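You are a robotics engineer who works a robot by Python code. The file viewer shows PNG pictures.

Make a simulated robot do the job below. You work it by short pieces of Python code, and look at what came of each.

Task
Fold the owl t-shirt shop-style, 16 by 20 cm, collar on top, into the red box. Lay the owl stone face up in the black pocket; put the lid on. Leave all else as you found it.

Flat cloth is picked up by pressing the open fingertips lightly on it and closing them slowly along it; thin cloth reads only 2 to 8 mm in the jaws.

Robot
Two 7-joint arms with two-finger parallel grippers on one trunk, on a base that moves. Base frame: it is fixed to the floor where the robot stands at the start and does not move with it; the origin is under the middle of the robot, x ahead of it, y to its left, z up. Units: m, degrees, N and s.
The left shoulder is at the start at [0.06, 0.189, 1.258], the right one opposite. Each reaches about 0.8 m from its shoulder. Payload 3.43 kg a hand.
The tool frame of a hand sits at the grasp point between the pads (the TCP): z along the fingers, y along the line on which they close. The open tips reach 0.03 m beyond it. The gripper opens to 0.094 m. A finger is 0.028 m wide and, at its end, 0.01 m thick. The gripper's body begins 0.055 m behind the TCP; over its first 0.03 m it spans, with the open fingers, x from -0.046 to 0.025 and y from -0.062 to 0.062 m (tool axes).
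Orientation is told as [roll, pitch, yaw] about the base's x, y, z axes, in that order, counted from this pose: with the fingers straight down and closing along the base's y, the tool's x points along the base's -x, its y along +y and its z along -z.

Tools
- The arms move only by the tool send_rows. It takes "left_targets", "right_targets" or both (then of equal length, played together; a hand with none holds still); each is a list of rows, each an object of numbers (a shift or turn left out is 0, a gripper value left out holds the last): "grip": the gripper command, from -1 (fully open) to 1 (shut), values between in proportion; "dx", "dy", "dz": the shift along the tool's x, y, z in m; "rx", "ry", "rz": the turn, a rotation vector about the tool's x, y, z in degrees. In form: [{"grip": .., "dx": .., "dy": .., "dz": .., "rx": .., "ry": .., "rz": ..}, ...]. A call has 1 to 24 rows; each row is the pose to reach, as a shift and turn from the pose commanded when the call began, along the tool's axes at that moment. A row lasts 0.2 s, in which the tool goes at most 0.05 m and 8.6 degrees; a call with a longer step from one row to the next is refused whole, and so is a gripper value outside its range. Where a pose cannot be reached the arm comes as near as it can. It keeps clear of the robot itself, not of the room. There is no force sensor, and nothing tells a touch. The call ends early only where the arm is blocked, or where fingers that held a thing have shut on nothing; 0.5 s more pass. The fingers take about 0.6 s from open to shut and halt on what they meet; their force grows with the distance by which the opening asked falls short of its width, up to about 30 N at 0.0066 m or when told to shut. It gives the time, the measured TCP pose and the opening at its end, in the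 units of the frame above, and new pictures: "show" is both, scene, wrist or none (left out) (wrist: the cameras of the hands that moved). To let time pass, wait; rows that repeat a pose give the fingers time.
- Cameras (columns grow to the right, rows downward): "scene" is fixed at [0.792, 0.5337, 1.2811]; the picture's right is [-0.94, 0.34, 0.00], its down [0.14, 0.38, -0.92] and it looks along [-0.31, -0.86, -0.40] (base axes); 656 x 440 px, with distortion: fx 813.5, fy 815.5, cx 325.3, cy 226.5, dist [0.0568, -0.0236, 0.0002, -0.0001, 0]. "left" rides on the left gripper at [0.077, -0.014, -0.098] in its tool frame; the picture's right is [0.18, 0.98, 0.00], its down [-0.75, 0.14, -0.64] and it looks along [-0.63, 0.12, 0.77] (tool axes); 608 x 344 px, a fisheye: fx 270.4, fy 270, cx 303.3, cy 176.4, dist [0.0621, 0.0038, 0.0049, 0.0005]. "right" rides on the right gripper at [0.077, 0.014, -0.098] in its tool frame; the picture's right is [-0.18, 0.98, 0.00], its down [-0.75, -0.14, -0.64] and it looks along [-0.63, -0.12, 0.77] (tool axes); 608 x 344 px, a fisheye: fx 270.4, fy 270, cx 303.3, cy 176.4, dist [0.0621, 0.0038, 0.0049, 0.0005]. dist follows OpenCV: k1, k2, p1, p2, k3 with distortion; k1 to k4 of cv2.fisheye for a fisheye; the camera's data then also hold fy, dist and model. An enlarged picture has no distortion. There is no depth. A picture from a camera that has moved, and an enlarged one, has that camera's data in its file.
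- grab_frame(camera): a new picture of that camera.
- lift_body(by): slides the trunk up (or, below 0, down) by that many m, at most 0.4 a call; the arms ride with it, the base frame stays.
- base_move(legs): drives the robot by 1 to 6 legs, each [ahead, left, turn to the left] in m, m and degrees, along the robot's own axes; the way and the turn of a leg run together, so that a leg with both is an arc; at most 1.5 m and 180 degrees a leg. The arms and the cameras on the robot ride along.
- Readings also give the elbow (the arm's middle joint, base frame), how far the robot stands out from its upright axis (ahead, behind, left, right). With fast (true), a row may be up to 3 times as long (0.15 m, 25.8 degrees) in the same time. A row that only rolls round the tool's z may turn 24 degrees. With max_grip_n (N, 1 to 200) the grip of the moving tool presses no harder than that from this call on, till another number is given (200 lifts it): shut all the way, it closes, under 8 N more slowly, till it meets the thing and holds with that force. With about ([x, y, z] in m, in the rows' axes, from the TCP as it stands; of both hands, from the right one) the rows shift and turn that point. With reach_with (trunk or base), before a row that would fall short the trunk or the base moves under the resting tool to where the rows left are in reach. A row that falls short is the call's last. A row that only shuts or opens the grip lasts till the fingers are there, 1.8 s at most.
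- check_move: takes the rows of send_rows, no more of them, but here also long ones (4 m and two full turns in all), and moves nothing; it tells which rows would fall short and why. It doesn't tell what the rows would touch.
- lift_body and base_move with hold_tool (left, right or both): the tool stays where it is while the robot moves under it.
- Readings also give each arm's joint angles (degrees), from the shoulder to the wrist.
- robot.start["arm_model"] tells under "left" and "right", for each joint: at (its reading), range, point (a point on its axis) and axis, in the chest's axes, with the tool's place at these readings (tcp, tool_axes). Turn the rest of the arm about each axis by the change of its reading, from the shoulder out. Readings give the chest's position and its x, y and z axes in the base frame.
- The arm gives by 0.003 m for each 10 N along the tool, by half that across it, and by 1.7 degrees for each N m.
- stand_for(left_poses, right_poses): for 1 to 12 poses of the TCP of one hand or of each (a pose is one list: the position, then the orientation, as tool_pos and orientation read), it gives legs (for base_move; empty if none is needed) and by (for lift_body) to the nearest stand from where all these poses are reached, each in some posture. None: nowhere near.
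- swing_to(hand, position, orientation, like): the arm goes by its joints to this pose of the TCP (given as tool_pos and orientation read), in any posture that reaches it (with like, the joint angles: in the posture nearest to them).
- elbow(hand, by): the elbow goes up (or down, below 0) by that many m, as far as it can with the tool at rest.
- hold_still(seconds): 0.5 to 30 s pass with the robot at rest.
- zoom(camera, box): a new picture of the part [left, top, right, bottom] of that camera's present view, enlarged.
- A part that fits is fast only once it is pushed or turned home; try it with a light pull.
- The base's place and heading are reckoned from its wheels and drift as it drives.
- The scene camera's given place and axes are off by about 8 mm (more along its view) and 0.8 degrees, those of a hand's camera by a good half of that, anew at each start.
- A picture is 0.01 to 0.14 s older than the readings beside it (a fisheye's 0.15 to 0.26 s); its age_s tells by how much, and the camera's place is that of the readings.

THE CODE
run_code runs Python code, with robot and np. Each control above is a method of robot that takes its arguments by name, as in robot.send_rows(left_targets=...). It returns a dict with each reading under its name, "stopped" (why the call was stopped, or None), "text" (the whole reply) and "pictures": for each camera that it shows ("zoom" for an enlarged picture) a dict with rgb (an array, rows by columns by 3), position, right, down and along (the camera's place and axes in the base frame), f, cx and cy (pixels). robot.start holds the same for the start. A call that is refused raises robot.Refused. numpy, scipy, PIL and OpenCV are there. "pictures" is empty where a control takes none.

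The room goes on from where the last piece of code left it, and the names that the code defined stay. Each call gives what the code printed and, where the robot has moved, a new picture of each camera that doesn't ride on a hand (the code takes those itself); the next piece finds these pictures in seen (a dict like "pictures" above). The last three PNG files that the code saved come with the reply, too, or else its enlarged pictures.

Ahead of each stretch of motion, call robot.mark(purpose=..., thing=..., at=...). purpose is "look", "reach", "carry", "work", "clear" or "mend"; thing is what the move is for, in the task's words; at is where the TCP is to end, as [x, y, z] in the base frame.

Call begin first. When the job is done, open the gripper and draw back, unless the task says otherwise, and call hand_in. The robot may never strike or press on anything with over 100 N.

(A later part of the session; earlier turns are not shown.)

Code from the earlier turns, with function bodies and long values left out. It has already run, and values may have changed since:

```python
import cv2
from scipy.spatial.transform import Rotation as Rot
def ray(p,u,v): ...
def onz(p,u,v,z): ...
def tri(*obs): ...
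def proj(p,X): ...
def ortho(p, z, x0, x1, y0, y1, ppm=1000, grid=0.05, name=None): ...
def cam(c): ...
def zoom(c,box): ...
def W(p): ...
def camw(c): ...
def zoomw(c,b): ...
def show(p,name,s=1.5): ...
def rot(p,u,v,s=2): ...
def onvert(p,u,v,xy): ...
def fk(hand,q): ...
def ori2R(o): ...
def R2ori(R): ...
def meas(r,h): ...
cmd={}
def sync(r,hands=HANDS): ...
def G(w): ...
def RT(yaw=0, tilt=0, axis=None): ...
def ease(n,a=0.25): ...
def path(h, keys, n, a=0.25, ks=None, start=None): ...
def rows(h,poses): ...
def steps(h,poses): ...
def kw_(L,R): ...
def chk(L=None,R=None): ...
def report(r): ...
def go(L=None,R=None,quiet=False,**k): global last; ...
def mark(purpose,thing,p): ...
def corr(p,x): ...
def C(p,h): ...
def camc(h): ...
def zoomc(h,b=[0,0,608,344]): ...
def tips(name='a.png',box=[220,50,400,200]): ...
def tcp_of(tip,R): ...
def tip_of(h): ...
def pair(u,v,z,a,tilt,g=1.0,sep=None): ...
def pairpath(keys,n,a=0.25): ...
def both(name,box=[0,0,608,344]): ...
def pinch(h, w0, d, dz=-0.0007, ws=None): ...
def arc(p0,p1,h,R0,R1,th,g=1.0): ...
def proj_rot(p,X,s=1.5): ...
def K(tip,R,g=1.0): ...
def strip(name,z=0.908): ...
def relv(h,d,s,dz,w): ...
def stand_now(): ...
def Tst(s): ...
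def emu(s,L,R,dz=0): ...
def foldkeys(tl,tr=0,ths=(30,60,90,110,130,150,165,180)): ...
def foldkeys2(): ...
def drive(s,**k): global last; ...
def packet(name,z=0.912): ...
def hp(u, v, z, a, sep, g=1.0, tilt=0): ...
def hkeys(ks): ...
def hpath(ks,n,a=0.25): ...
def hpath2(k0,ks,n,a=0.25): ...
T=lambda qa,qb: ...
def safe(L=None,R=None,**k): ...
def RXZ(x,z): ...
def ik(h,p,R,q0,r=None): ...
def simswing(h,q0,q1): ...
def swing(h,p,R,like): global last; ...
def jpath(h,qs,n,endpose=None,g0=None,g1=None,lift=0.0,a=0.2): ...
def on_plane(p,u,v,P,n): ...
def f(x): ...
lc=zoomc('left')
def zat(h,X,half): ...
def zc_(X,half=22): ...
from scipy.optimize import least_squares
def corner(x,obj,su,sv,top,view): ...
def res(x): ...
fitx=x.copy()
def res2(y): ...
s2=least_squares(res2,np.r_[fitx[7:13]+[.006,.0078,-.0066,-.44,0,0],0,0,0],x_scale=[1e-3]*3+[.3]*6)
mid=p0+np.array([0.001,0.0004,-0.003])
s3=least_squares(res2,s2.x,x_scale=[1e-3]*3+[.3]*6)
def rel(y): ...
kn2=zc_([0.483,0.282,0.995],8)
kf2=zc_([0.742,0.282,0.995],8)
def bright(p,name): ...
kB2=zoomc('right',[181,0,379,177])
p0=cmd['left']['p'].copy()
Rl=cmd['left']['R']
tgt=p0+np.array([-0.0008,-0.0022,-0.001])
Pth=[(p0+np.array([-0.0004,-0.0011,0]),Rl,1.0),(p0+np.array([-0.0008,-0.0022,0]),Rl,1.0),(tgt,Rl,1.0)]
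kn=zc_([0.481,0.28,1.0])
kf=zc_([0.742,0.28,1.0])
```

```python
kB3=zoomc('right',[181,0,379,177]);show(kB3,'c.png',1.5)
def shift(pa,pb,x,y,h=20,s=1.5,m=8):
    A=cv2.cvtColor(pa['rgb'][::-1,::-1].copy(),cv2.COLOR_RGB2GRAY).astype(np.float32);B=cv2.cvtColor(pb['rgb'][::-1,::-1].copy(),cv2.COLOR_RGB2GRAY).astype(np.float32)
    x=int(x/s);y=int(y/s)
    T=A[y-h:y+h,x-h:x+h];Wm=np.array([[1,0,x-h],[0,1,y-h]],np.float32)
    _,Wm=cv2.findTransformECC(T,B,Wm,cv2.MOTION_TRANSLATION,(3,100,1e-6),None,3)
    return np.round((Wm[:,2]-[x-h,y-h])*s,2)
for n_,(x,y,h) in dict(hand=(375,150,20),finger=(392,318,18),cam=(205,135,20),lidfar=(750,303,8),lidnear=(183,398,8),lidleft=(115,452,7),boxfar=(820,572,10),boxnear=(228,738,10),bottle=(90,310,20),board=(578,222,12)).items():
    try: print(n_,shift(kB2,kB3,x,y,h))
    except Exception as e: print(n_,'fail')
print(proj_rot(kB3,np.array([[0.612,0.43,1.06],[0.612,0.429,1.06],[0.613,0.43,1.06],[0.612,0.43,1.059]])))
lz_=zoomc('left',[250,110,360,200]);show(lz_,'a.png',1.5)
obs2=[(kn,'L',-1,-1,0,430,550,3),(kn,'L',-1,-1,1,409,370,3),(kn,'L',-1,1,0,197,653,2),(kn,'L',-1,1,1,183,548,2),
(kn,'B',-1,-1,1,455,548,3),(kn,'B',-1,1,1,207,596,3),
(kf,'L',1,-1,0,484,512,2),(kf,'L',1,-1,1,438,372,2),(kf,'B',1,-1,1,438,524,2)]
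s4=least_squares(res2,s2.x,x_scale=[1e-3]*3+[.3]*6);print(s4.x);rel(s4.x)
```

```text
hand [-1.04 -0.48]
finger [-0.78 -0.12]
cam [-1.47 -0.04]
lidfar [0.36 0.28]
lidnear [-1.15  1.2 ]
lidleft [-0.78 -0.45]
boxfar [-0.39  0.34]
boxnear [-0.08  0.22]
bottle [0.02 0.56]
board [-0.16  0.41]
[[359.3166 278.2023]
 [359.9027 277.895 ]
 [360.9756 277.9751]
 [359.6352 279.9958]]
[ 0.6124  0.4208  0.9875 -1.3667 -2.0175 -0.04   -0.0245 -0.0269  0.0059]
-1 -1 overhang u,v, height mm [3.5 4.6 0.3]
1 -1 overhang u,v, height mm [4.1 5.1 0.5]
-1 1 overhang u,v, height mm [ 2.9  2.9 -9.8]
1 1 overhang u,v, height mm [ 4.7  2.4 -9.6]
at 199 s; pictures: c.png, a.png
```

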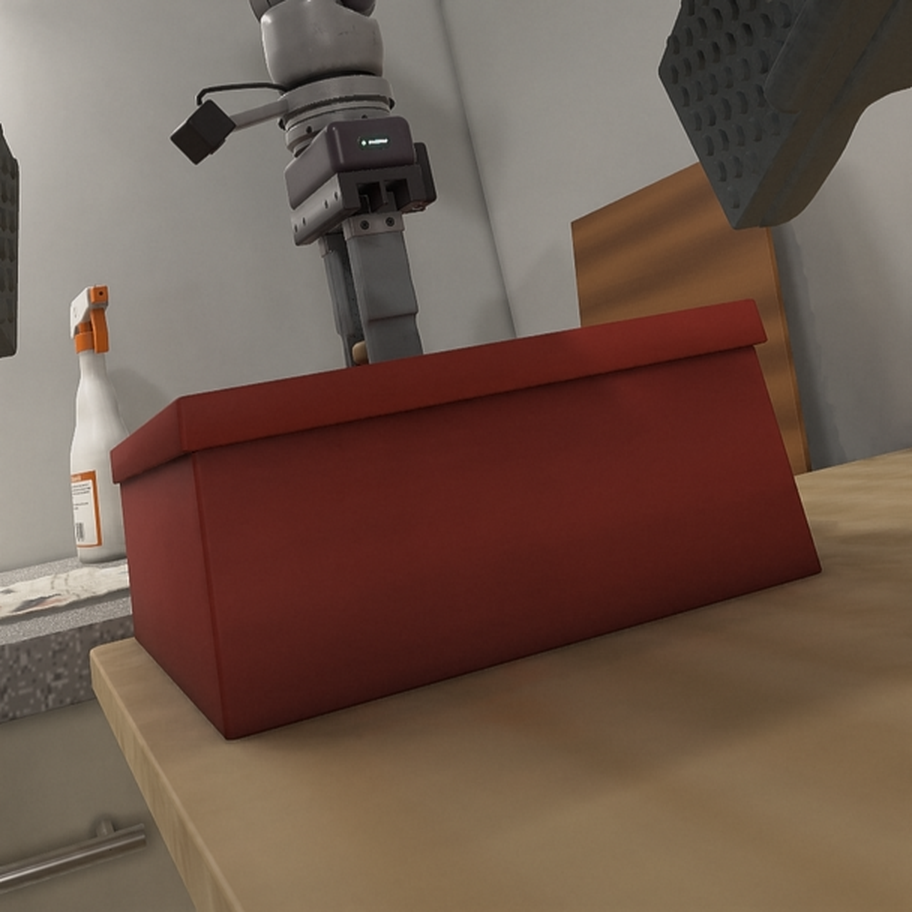

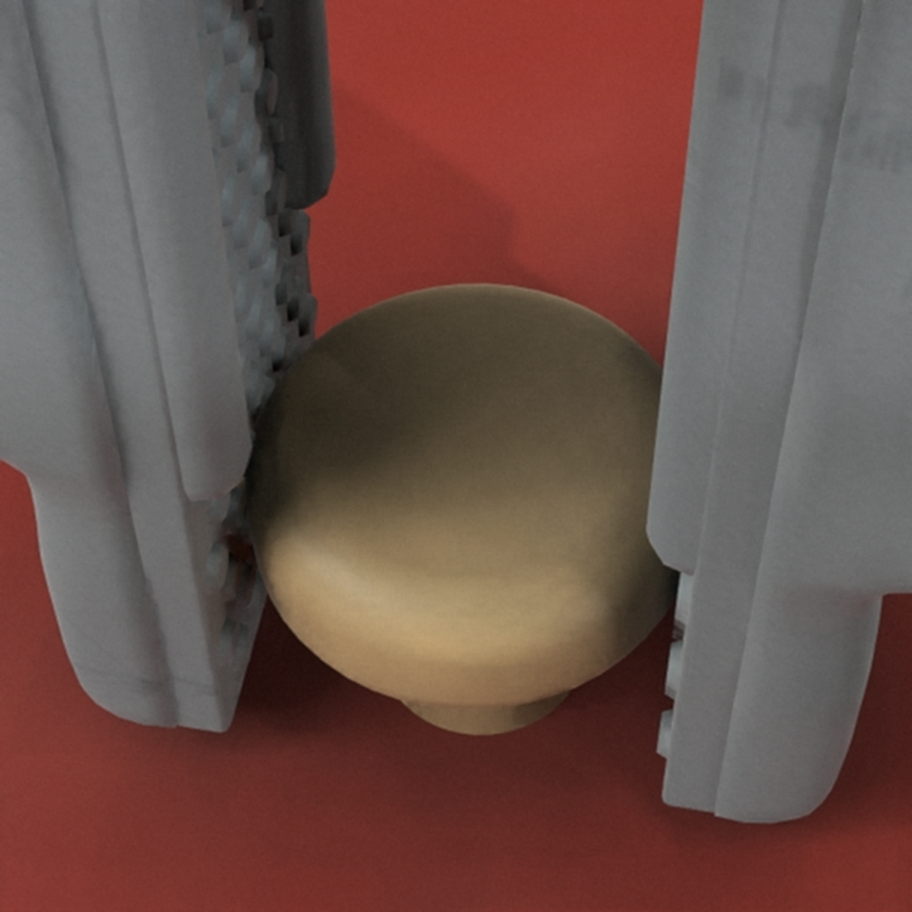

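```python
p0=cmd['left']['p'].copy();Rl=cmd['left']['R']
tgt=p0+np.array([-0.0005,-0.003,-0.001])
Pth=[(p0+np.array([-0.0002,-0.0015,0]),Rl,1.0),(p0+np.array([-0.0005,-0.003,0]),Rl,1.0),(tgt,Rl,1.0)]
mark('work','lid',tgt)
r=safe(Pth,None)
kn=zc_([0.481,0.28,1.0]);kf=zc_([0.742,0.28,1.0])
show(kn,'a.png',1.5);show(kf,'b.png',1.5)
kB4=zoomc('right',[181,0,379,177])
def shifts(pa,pb):
    for n_,(x,y,h) in dict(hand=(375,150,20),finger=(392,318,18),cam=(205,135,20),lidfar=(750,303,8),lidnear=(183,398,8),lidleft=(115,452,7),boxfar=(820,572,10),boxnear=(228,738,10),bottle=(90,310,20),board=(578,222,12)).items():
        try: print(n_,shift(pa,pb,x,y,h))
        except Exception as e: print(n_,'fail')
shifts(kB3,kB4)
```

```text
left pos [0.6115 0.4274 1.0391] err mm [-0.5  2.4  0.1] ori [0.1 0.  0.1] rerr 0.2 w 0.0268 q [37.5, 31.4, 45.9, 102.2, -0.3, 0.5, -34.9]
right pos [ 0.4489 -0.0206  1.0289] err mm [-1.1 -0.6 -1.1] ori [  0.1 -70.3  75.1] rerr 0.4 w 0.0926 q [67.6, 83.2, 32.2, 115.0, -113.3, -35.9, -48.8]
t 199.8 stopped None chest [0.3131 0.0778 1.378 ]
hand [1.61 0.85]
finger [1.54 2.33]
cam [0.33 0.8 ]
lidfar [4.19 2.33]
lidnear [0.59 4.32]
lidleft [-0.13  2.57]
boxfar [ 0.8  -1.37]
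boxnear [ 0.45 -1.2 ]
bottle [-0.41 -1.29]
board [-0.29 -1.  ]
at 200 s; pictures: scene, a.png, b.png
```

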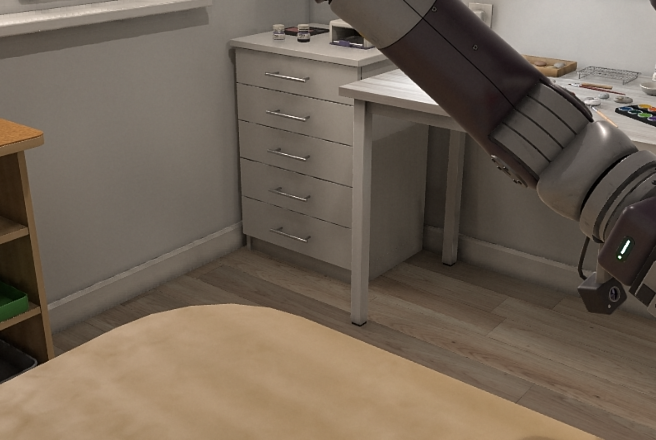

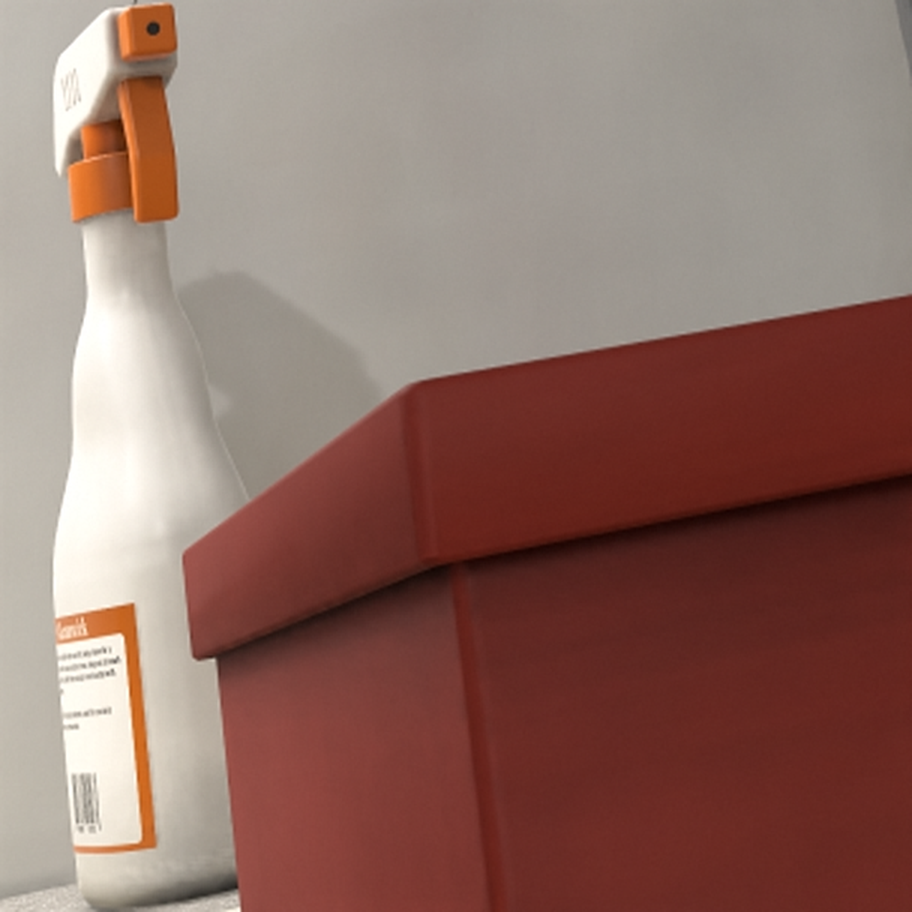

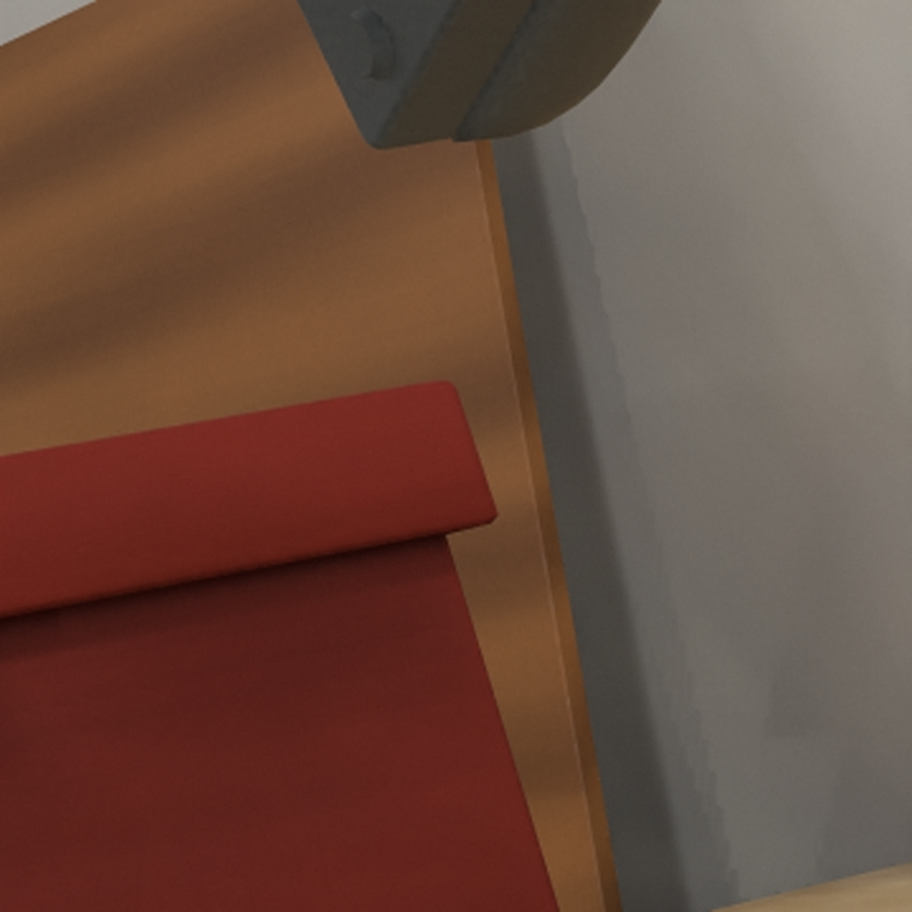

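```python
p0=cmd['left']['p'].copy();Rl=cmd['left']['R']
tgt=p0+np.array([0,0.0003,-0.0115])
Pth=path('left',[(tgt,Rl,1.0)],4)
mark('work','lid',tgt)
r=safe(Pth,None)
kn=zc_([0.481,0.28,1.0]);kf=zc_([0.742,0.28,1.0])
show(kn,'a.png',1.5);show(kf,'b.png',1.5)
kB5=zoomc('right',[181,0,379,177]);show(kB5,'c.png',1.5)
```

```text
left pos [0.6109 0.4272 1.0293] err mm [-1.1  1.9  1.8] ori [ 0.1 -0.1  0.1] rerr 0.2 w 0.0268 q [37.6, 34.7, 45.5, 100.9, 0.6, -1.2, -35.9]
right pos [ 0.4486 -0.0211  1.0287] err mm [-1.4 -1.1 -1.3] ori [  0.1 -70.3  75.1] rerr 0.4 w 0.0926 q [67.6, 84.0, 31.9, 114.3, -113.6, -36.0, -48.4]
t 201.0 stopped None chest [0.3129 0.0767 1.3816]
at 201 s; pictures: scene, a.png, b.png, c.png
```

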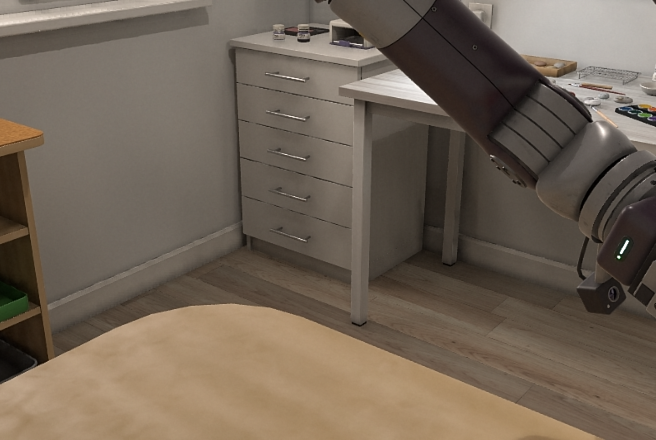

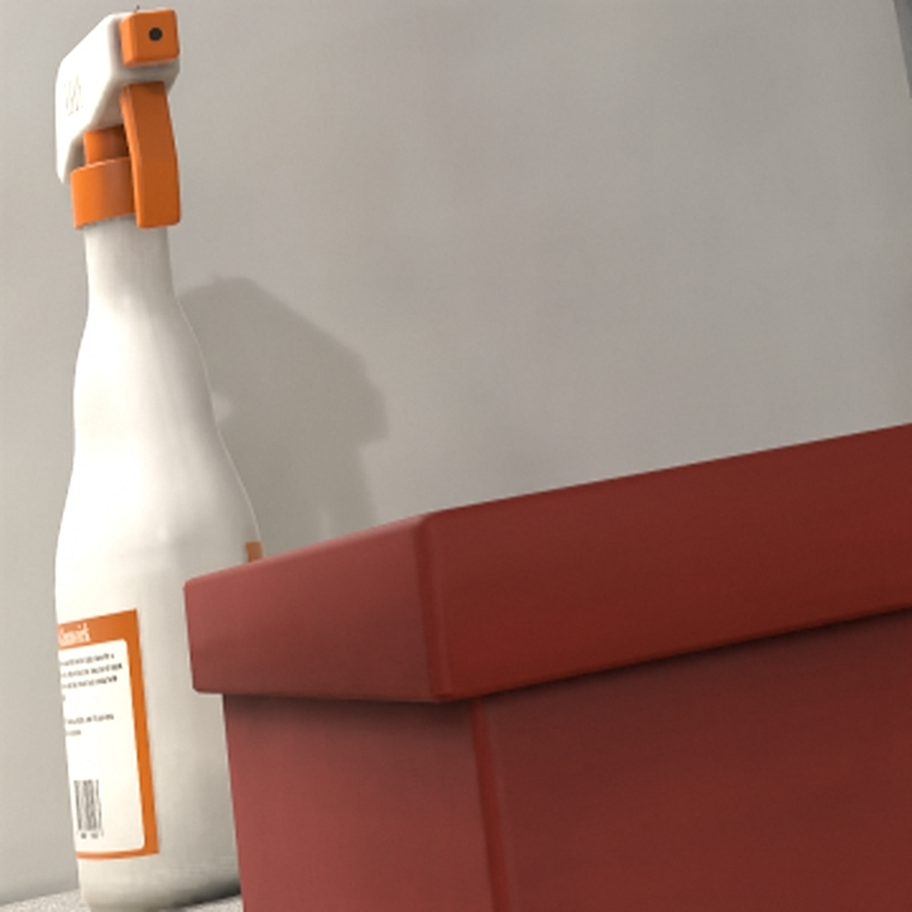

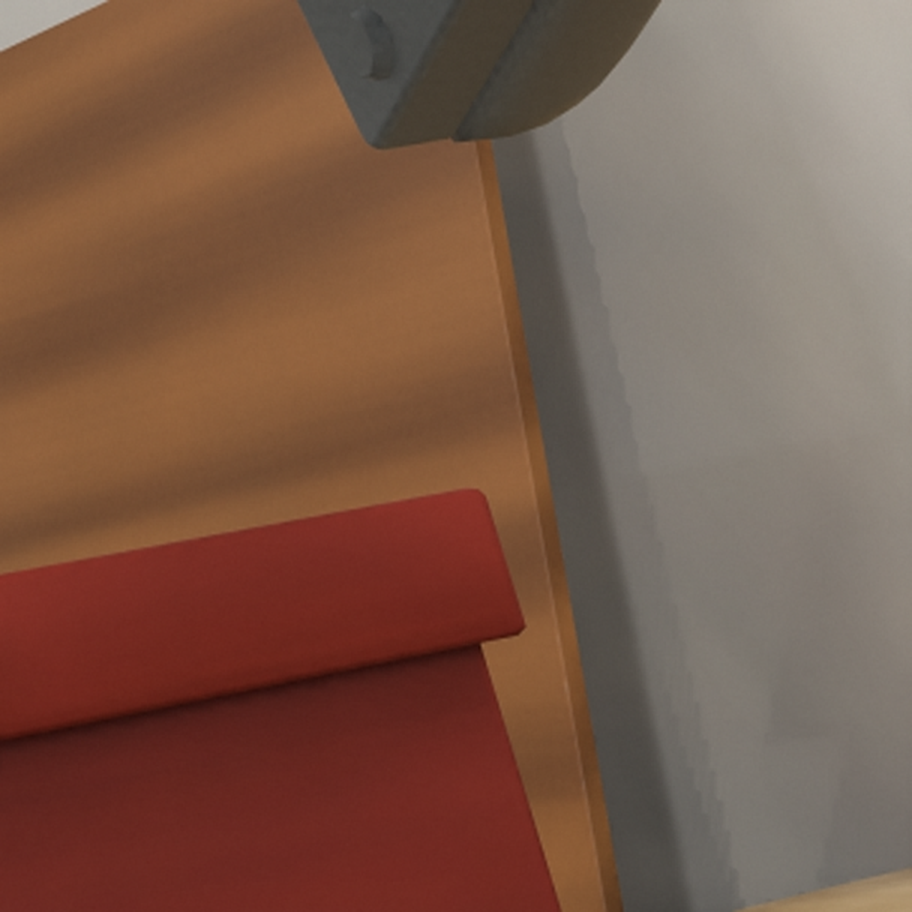

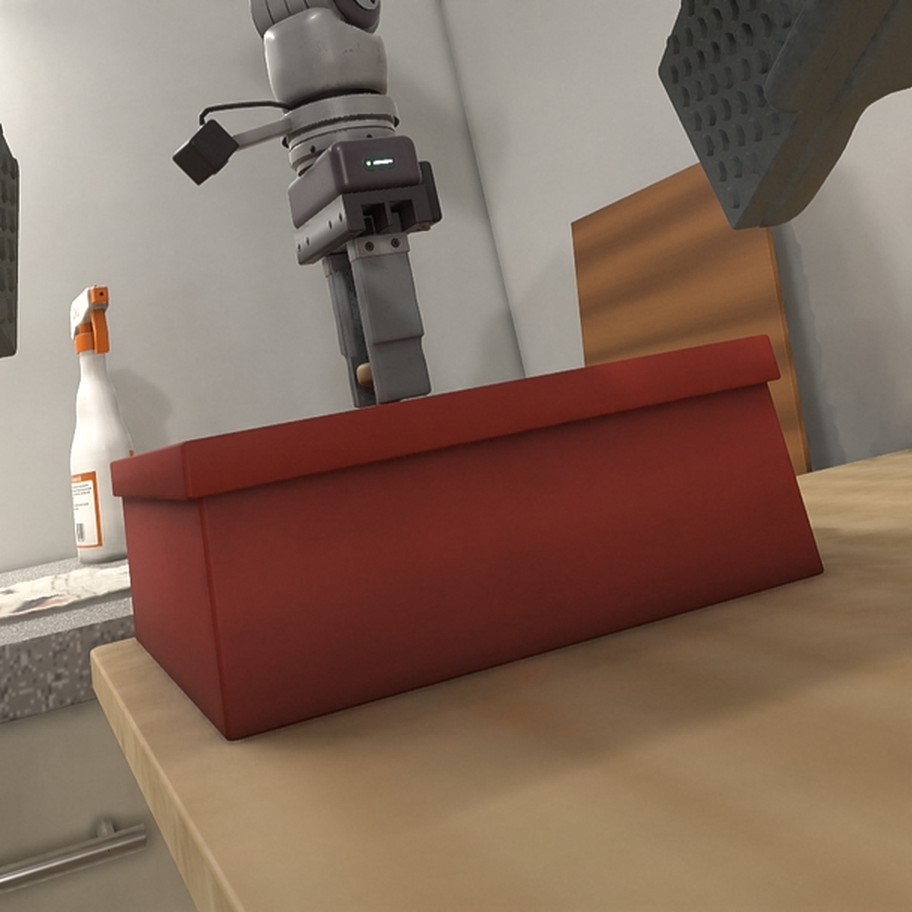

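```python
obs2=[(kn,'L',-1,-1,0,443,702,3),(kn,'L',-1,-1,1,426,513,3),(kn,'L',-1,1,0,193,692,2),(kn,'L',-1,1,1,183,580,2),
(kf,'L',1,-1,0,527,632,2),(kf,'L',1,-1,1,483,487,2),
(kB5,'B',-1,-1,0,229,742,2),(kB5,'B',1,-1,0,824,574,1.5),(kB5,'B',-1,1,0,136,639,1.5)]
s5=least_squares(res2,s2.x,x_scale=[1e-3]*3+[.3]*6);print(s5.x,np.round(s5.fun,1));rel(s5.x)
print('lid top above rim',s5.x[2]+fitx[14]-fitx[2])
```

```text
[ 0.6105  0.4184  0.9767 -1.2097 -0.0909 -0.0103 -0.0069  0.0388 -0.0538] [ 0.8 -0.8 -0.8  0.8  0.1 -0.3 -0.2  0.3  0.2 -0.2 -0.1  0.2  0.5  0.3
 -0.2 -0.4 -0.5  0.1 -0.1  0.4 -0.5]
-1 -1 overhang u,v, height mm [  4.9   7.5 -15.2]
1 -1 overhang u,v, height mm [  2.7   7.3 -15.2]
-1 1 overhang u,v, height mm [  5.1   0.1 -15.7]
1 1 overhang u,v, height mm [  2.5   0.3 -15.7]
lid top above rim 0.0038208580027365713
at 201 s; pictures: none, as the robot has not moved
```

```python
p0=cmd['left']['p'].copy();Rl=cmd['left']['R']
tgt=p0+np.array([0.0005,0.0005,-0.004])
Pth=path('left',[(tgt,Rl,1.0)],2)
mark('work','lid',tgt)
r=safe(Pth,None)
kB6=zoomc('right',[181,0,379,177]);show(kB6,'c.png',1.5)
def shifts2(pa,pb):
    for n_,(x,y,h) in dict(hand=(378,170,20),finger=(398,338,18),lidfar=(766,339,8),lidnear=(185,444,8),lidleft=(114,464,7),boxfar=(820,572,10),boxnear=(228,738,10),bottle=(90,310,20),board=(578,222,12)).items():
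        try: print(n_,shift(pa,pb,x,y,h))
        except Exception as e: print(n_,'fail')
shifts2(kB5,kB6)
```

```text
left pos [0.6109 0.427  1.0286] err mm [-1.6  1.2  5.1] ori [0.1 0.  0.1] rerr 0.2 w 0.0268 q [37.7, 35.1, 45.3, 100.5, 0.3, -0.9, -35.6]
right pos [ 0.4479 -0.0219  1.0285] err mm [-2.1 -1.9 -1.5] ori [  0.  -70.4  75.2] rerr 0.4 w 0.0926 q [67.6, 84.0, 31.9, 114.3, -113.6, -36.0, -48.4]
t 202.0 stopped None chest [0.3118 0.0758 1.3815]
hand [0.8  1.78]
finger [0.49 1.84]
lidfar [0.36 1.32]
lidnear [1.17 1.37]
lidleft [0.79 1.23]
boxfar [0.15 0.74]
boxnear [1.17 0.14]
bottle [0.51 0.66]
board [0.4  0.91]
at 202 s; pictures: scene, c.png
```

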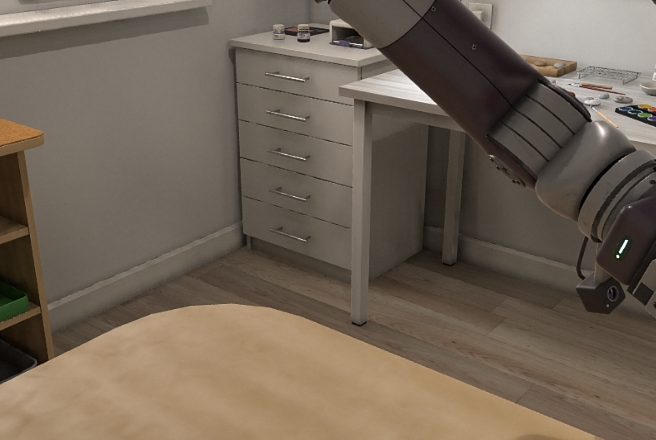

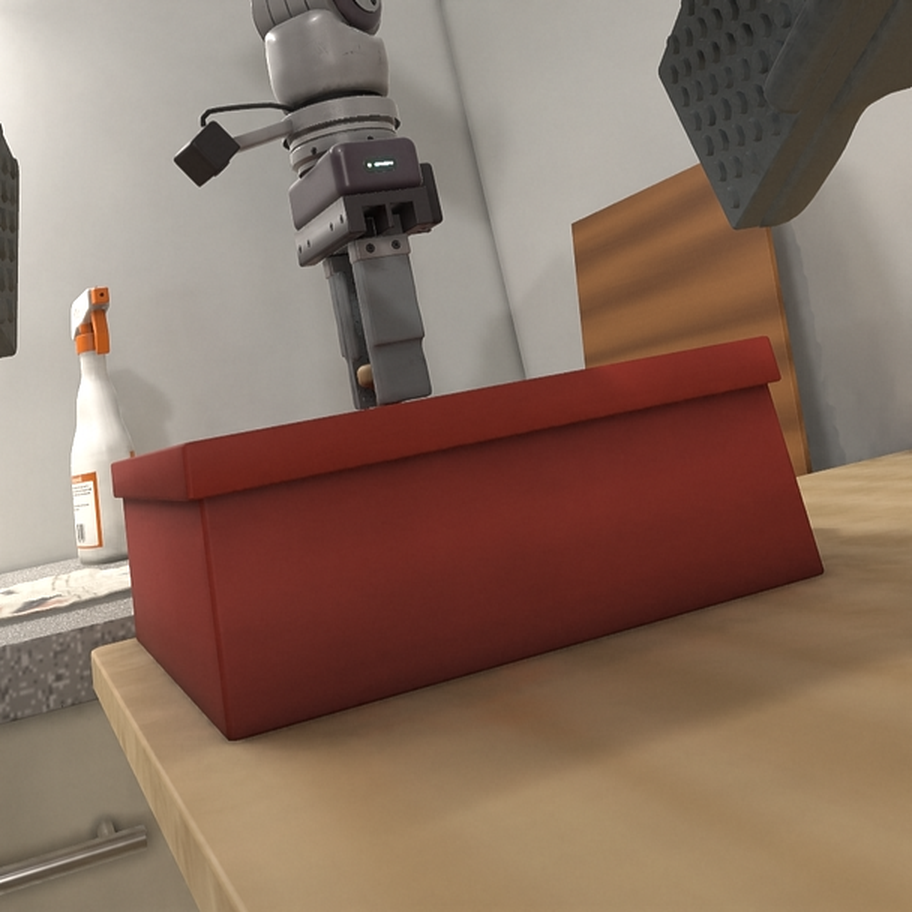

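```python
Rl=cmd['left']['R'];p1=np.array([0.612,0.4255,1.0295])
end=np.array([0.55,0.40,1.17])
rows=[(p1,Rl,1.0),(p1,Rl,G(0.05)),(p1+[0,0,0.0005],Rl,G(0.07)),(p1+[0,0,0.001],Rl,G(0.08))]
rows+=path('left',[(p1+[0,0,0.05],Rl,-1.0),(end,Rl,-1.0)],7,start=rows[-1])
mark('clear','lid',end)
chk(rows,None)
r=safe(rows,None)
kB7=zoomc('right',[181,0,379,177]);show(kB7,'c.png',1.5)
shifts2(kB5,kB7)
lc=zoomc('left');show(lc,'a.png',1.5)
rc=zoomc('right');show(rc,'b.png',1.5)
```

```text
steps [(np.float64(0.03), np.float64(0.0))]
Traceback (most recent call last):
  File "code120", line 6, in <module>
    chk(rows,None)
    ~~~^^^^^^^^^^^
  File "code9", line 44, in chk
    print(robot.check_move(**kw_(L,R))['text'])
                             ~~~^^^^^
  File "code9", line 39, in kw_
    if L: kw['left_targets']=rows('left',L)
                             ~~~~^^^^^^^^^^
TypeError: 'list' object is not callable
at 202 s; pictures: none, as the robot has not moved
```

```python
import linecache,re
LP=rows
exec(re.search(r'^def rows\(.*?(?=^\S)',''.join(linecache.getlines('code9')),re.S|re.M).group(0))
print(rows('left',LP)[0],rows('left',LP)[-1])
mark('clear','lid',end)
r=safe(LP,None)
kB7=zoomc('right',[181,0,379,177]);show(kB7,'c.png',1.5)
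shifts2(kB5,kB7)
lc=zoomc('left');show(lc,'a.png',1.5)
rc=zoomc('right');show(rc,'b.png',1.5)
```

```text
{'dx': 0.0004997904386597558, 'dy': -0.0003003489927138885, 'dz': -0.005999999999999785, 'rx': 0.0, 'ry': 0.0, 'rz': 0.0, 'grip': 1.0} {'dx': 0.06248197297271207, 'dy': -0.025843626940452176, 'dz': -0.14649999999999966, 'rx': 0.0, 'ry': 0.0, 'rz': 0.0, 'grip': -1.0}
left pos [0.5491 0.4023 1.17  ] err mm [-0.9  2.3  0. ] ori [ 0.  -0.1  0.1] rerr 0.2 w 0.0939 q [41.7, 2.5, 39.1, 128.7, 0.4, 9.7, -39.7]
right pos [ 0.4487 -0.0208  1.0287] err mm [-1.3 -0.8 -1.3] ori [  0.1 -70.3  75.1] rerr 0.4 w 0.0926 q [67.6, 84.0, 31.9, 114.4, -113.6, -36.0, -48.4]
t 205.0 stopped None chest [0.3128 0.0773 1.3816]
hand fail
finger [ 71.07 104.41]
lidfar [ 0.88 -0.01]
lidnear [ 1.21 -0.15]
lidleft [ 1.07 -0.3 ]
boxfar [1.28 0.68]
boxnear [1.73 0.23]
bottle [0.85 0.02]
board [0.84 0.32]
at 205 s; pictures: scene, c.png, a.png, b.png
```

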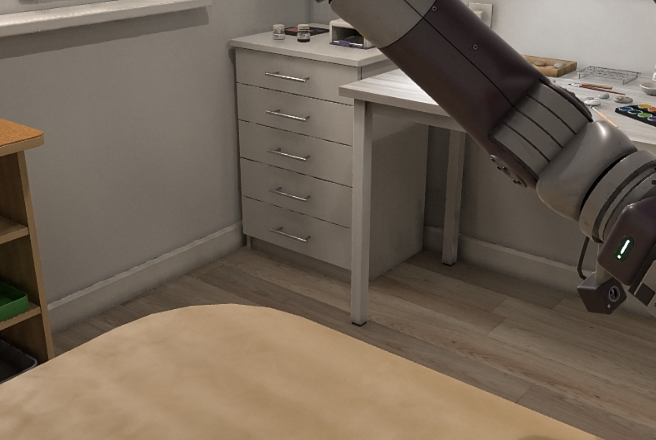

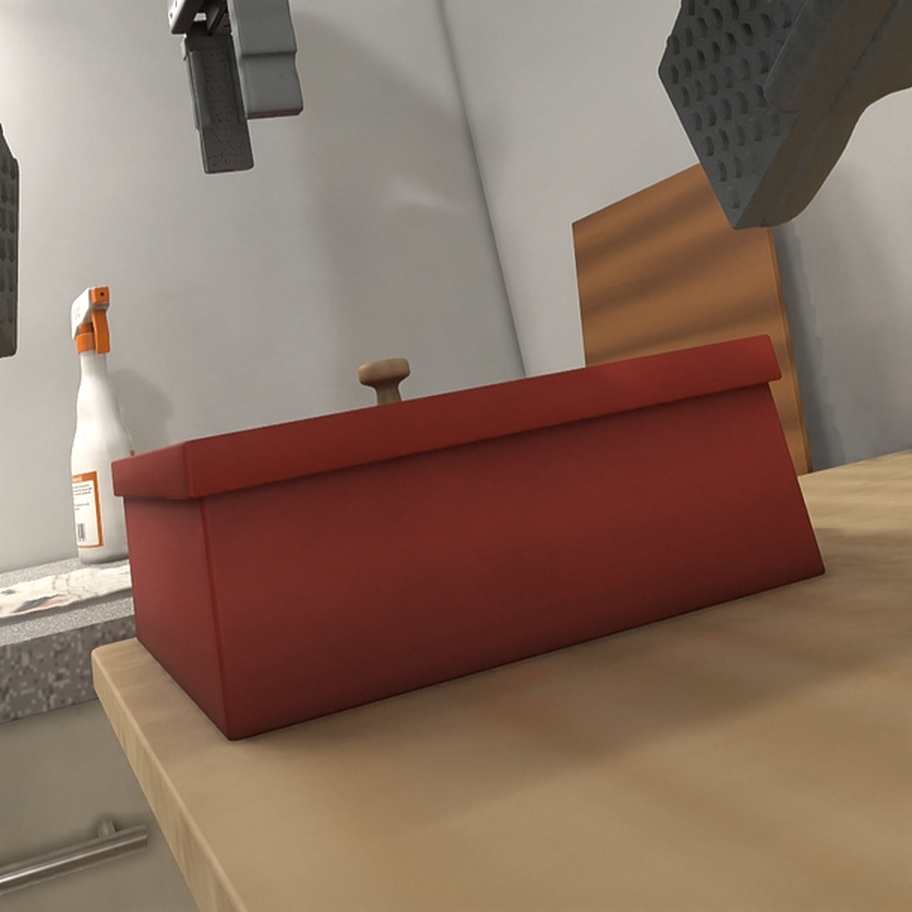

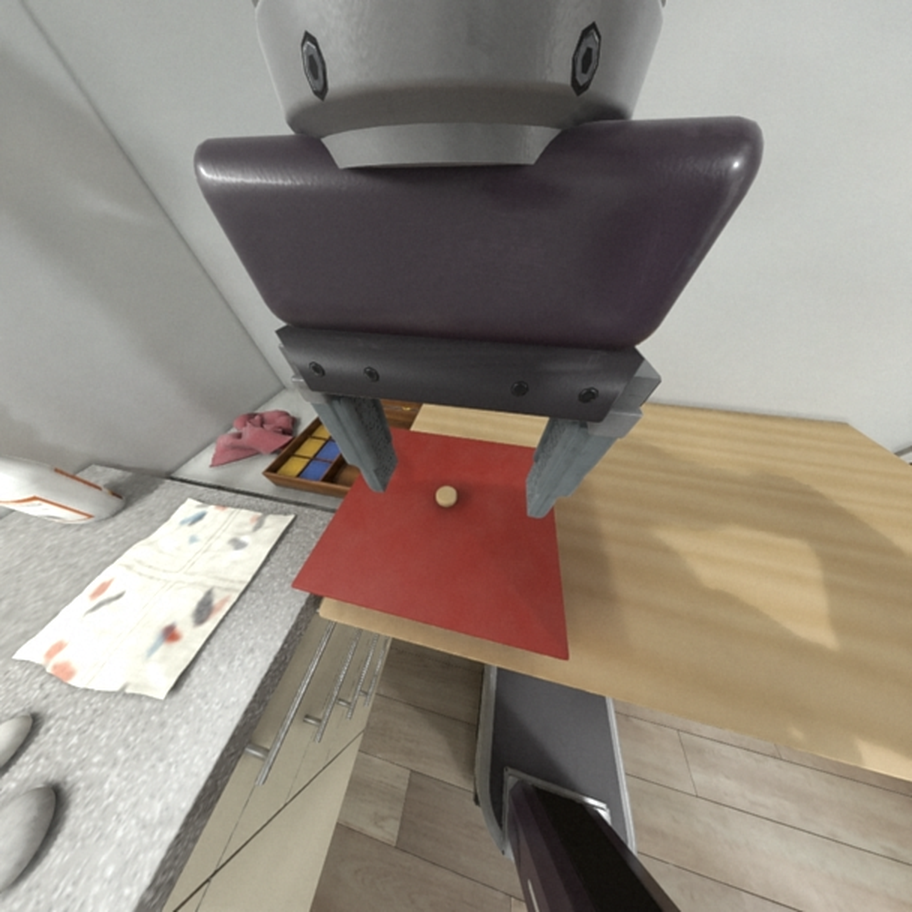

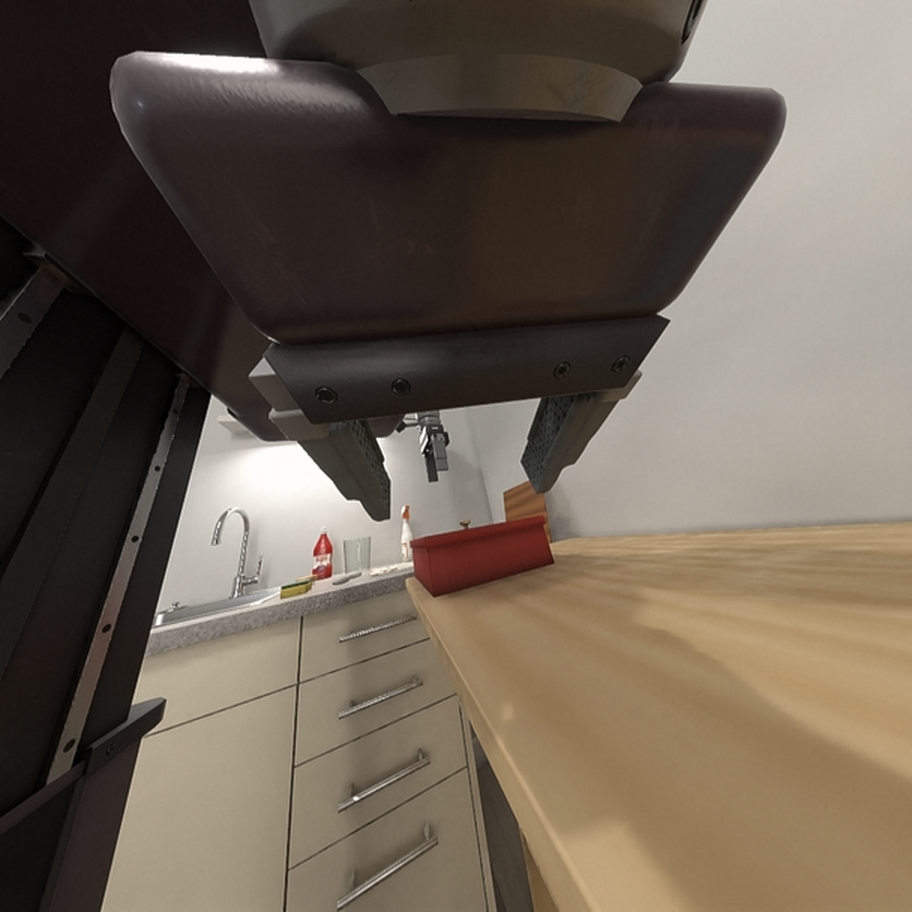

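Request:
hand_in()

```text
Handed in.
```

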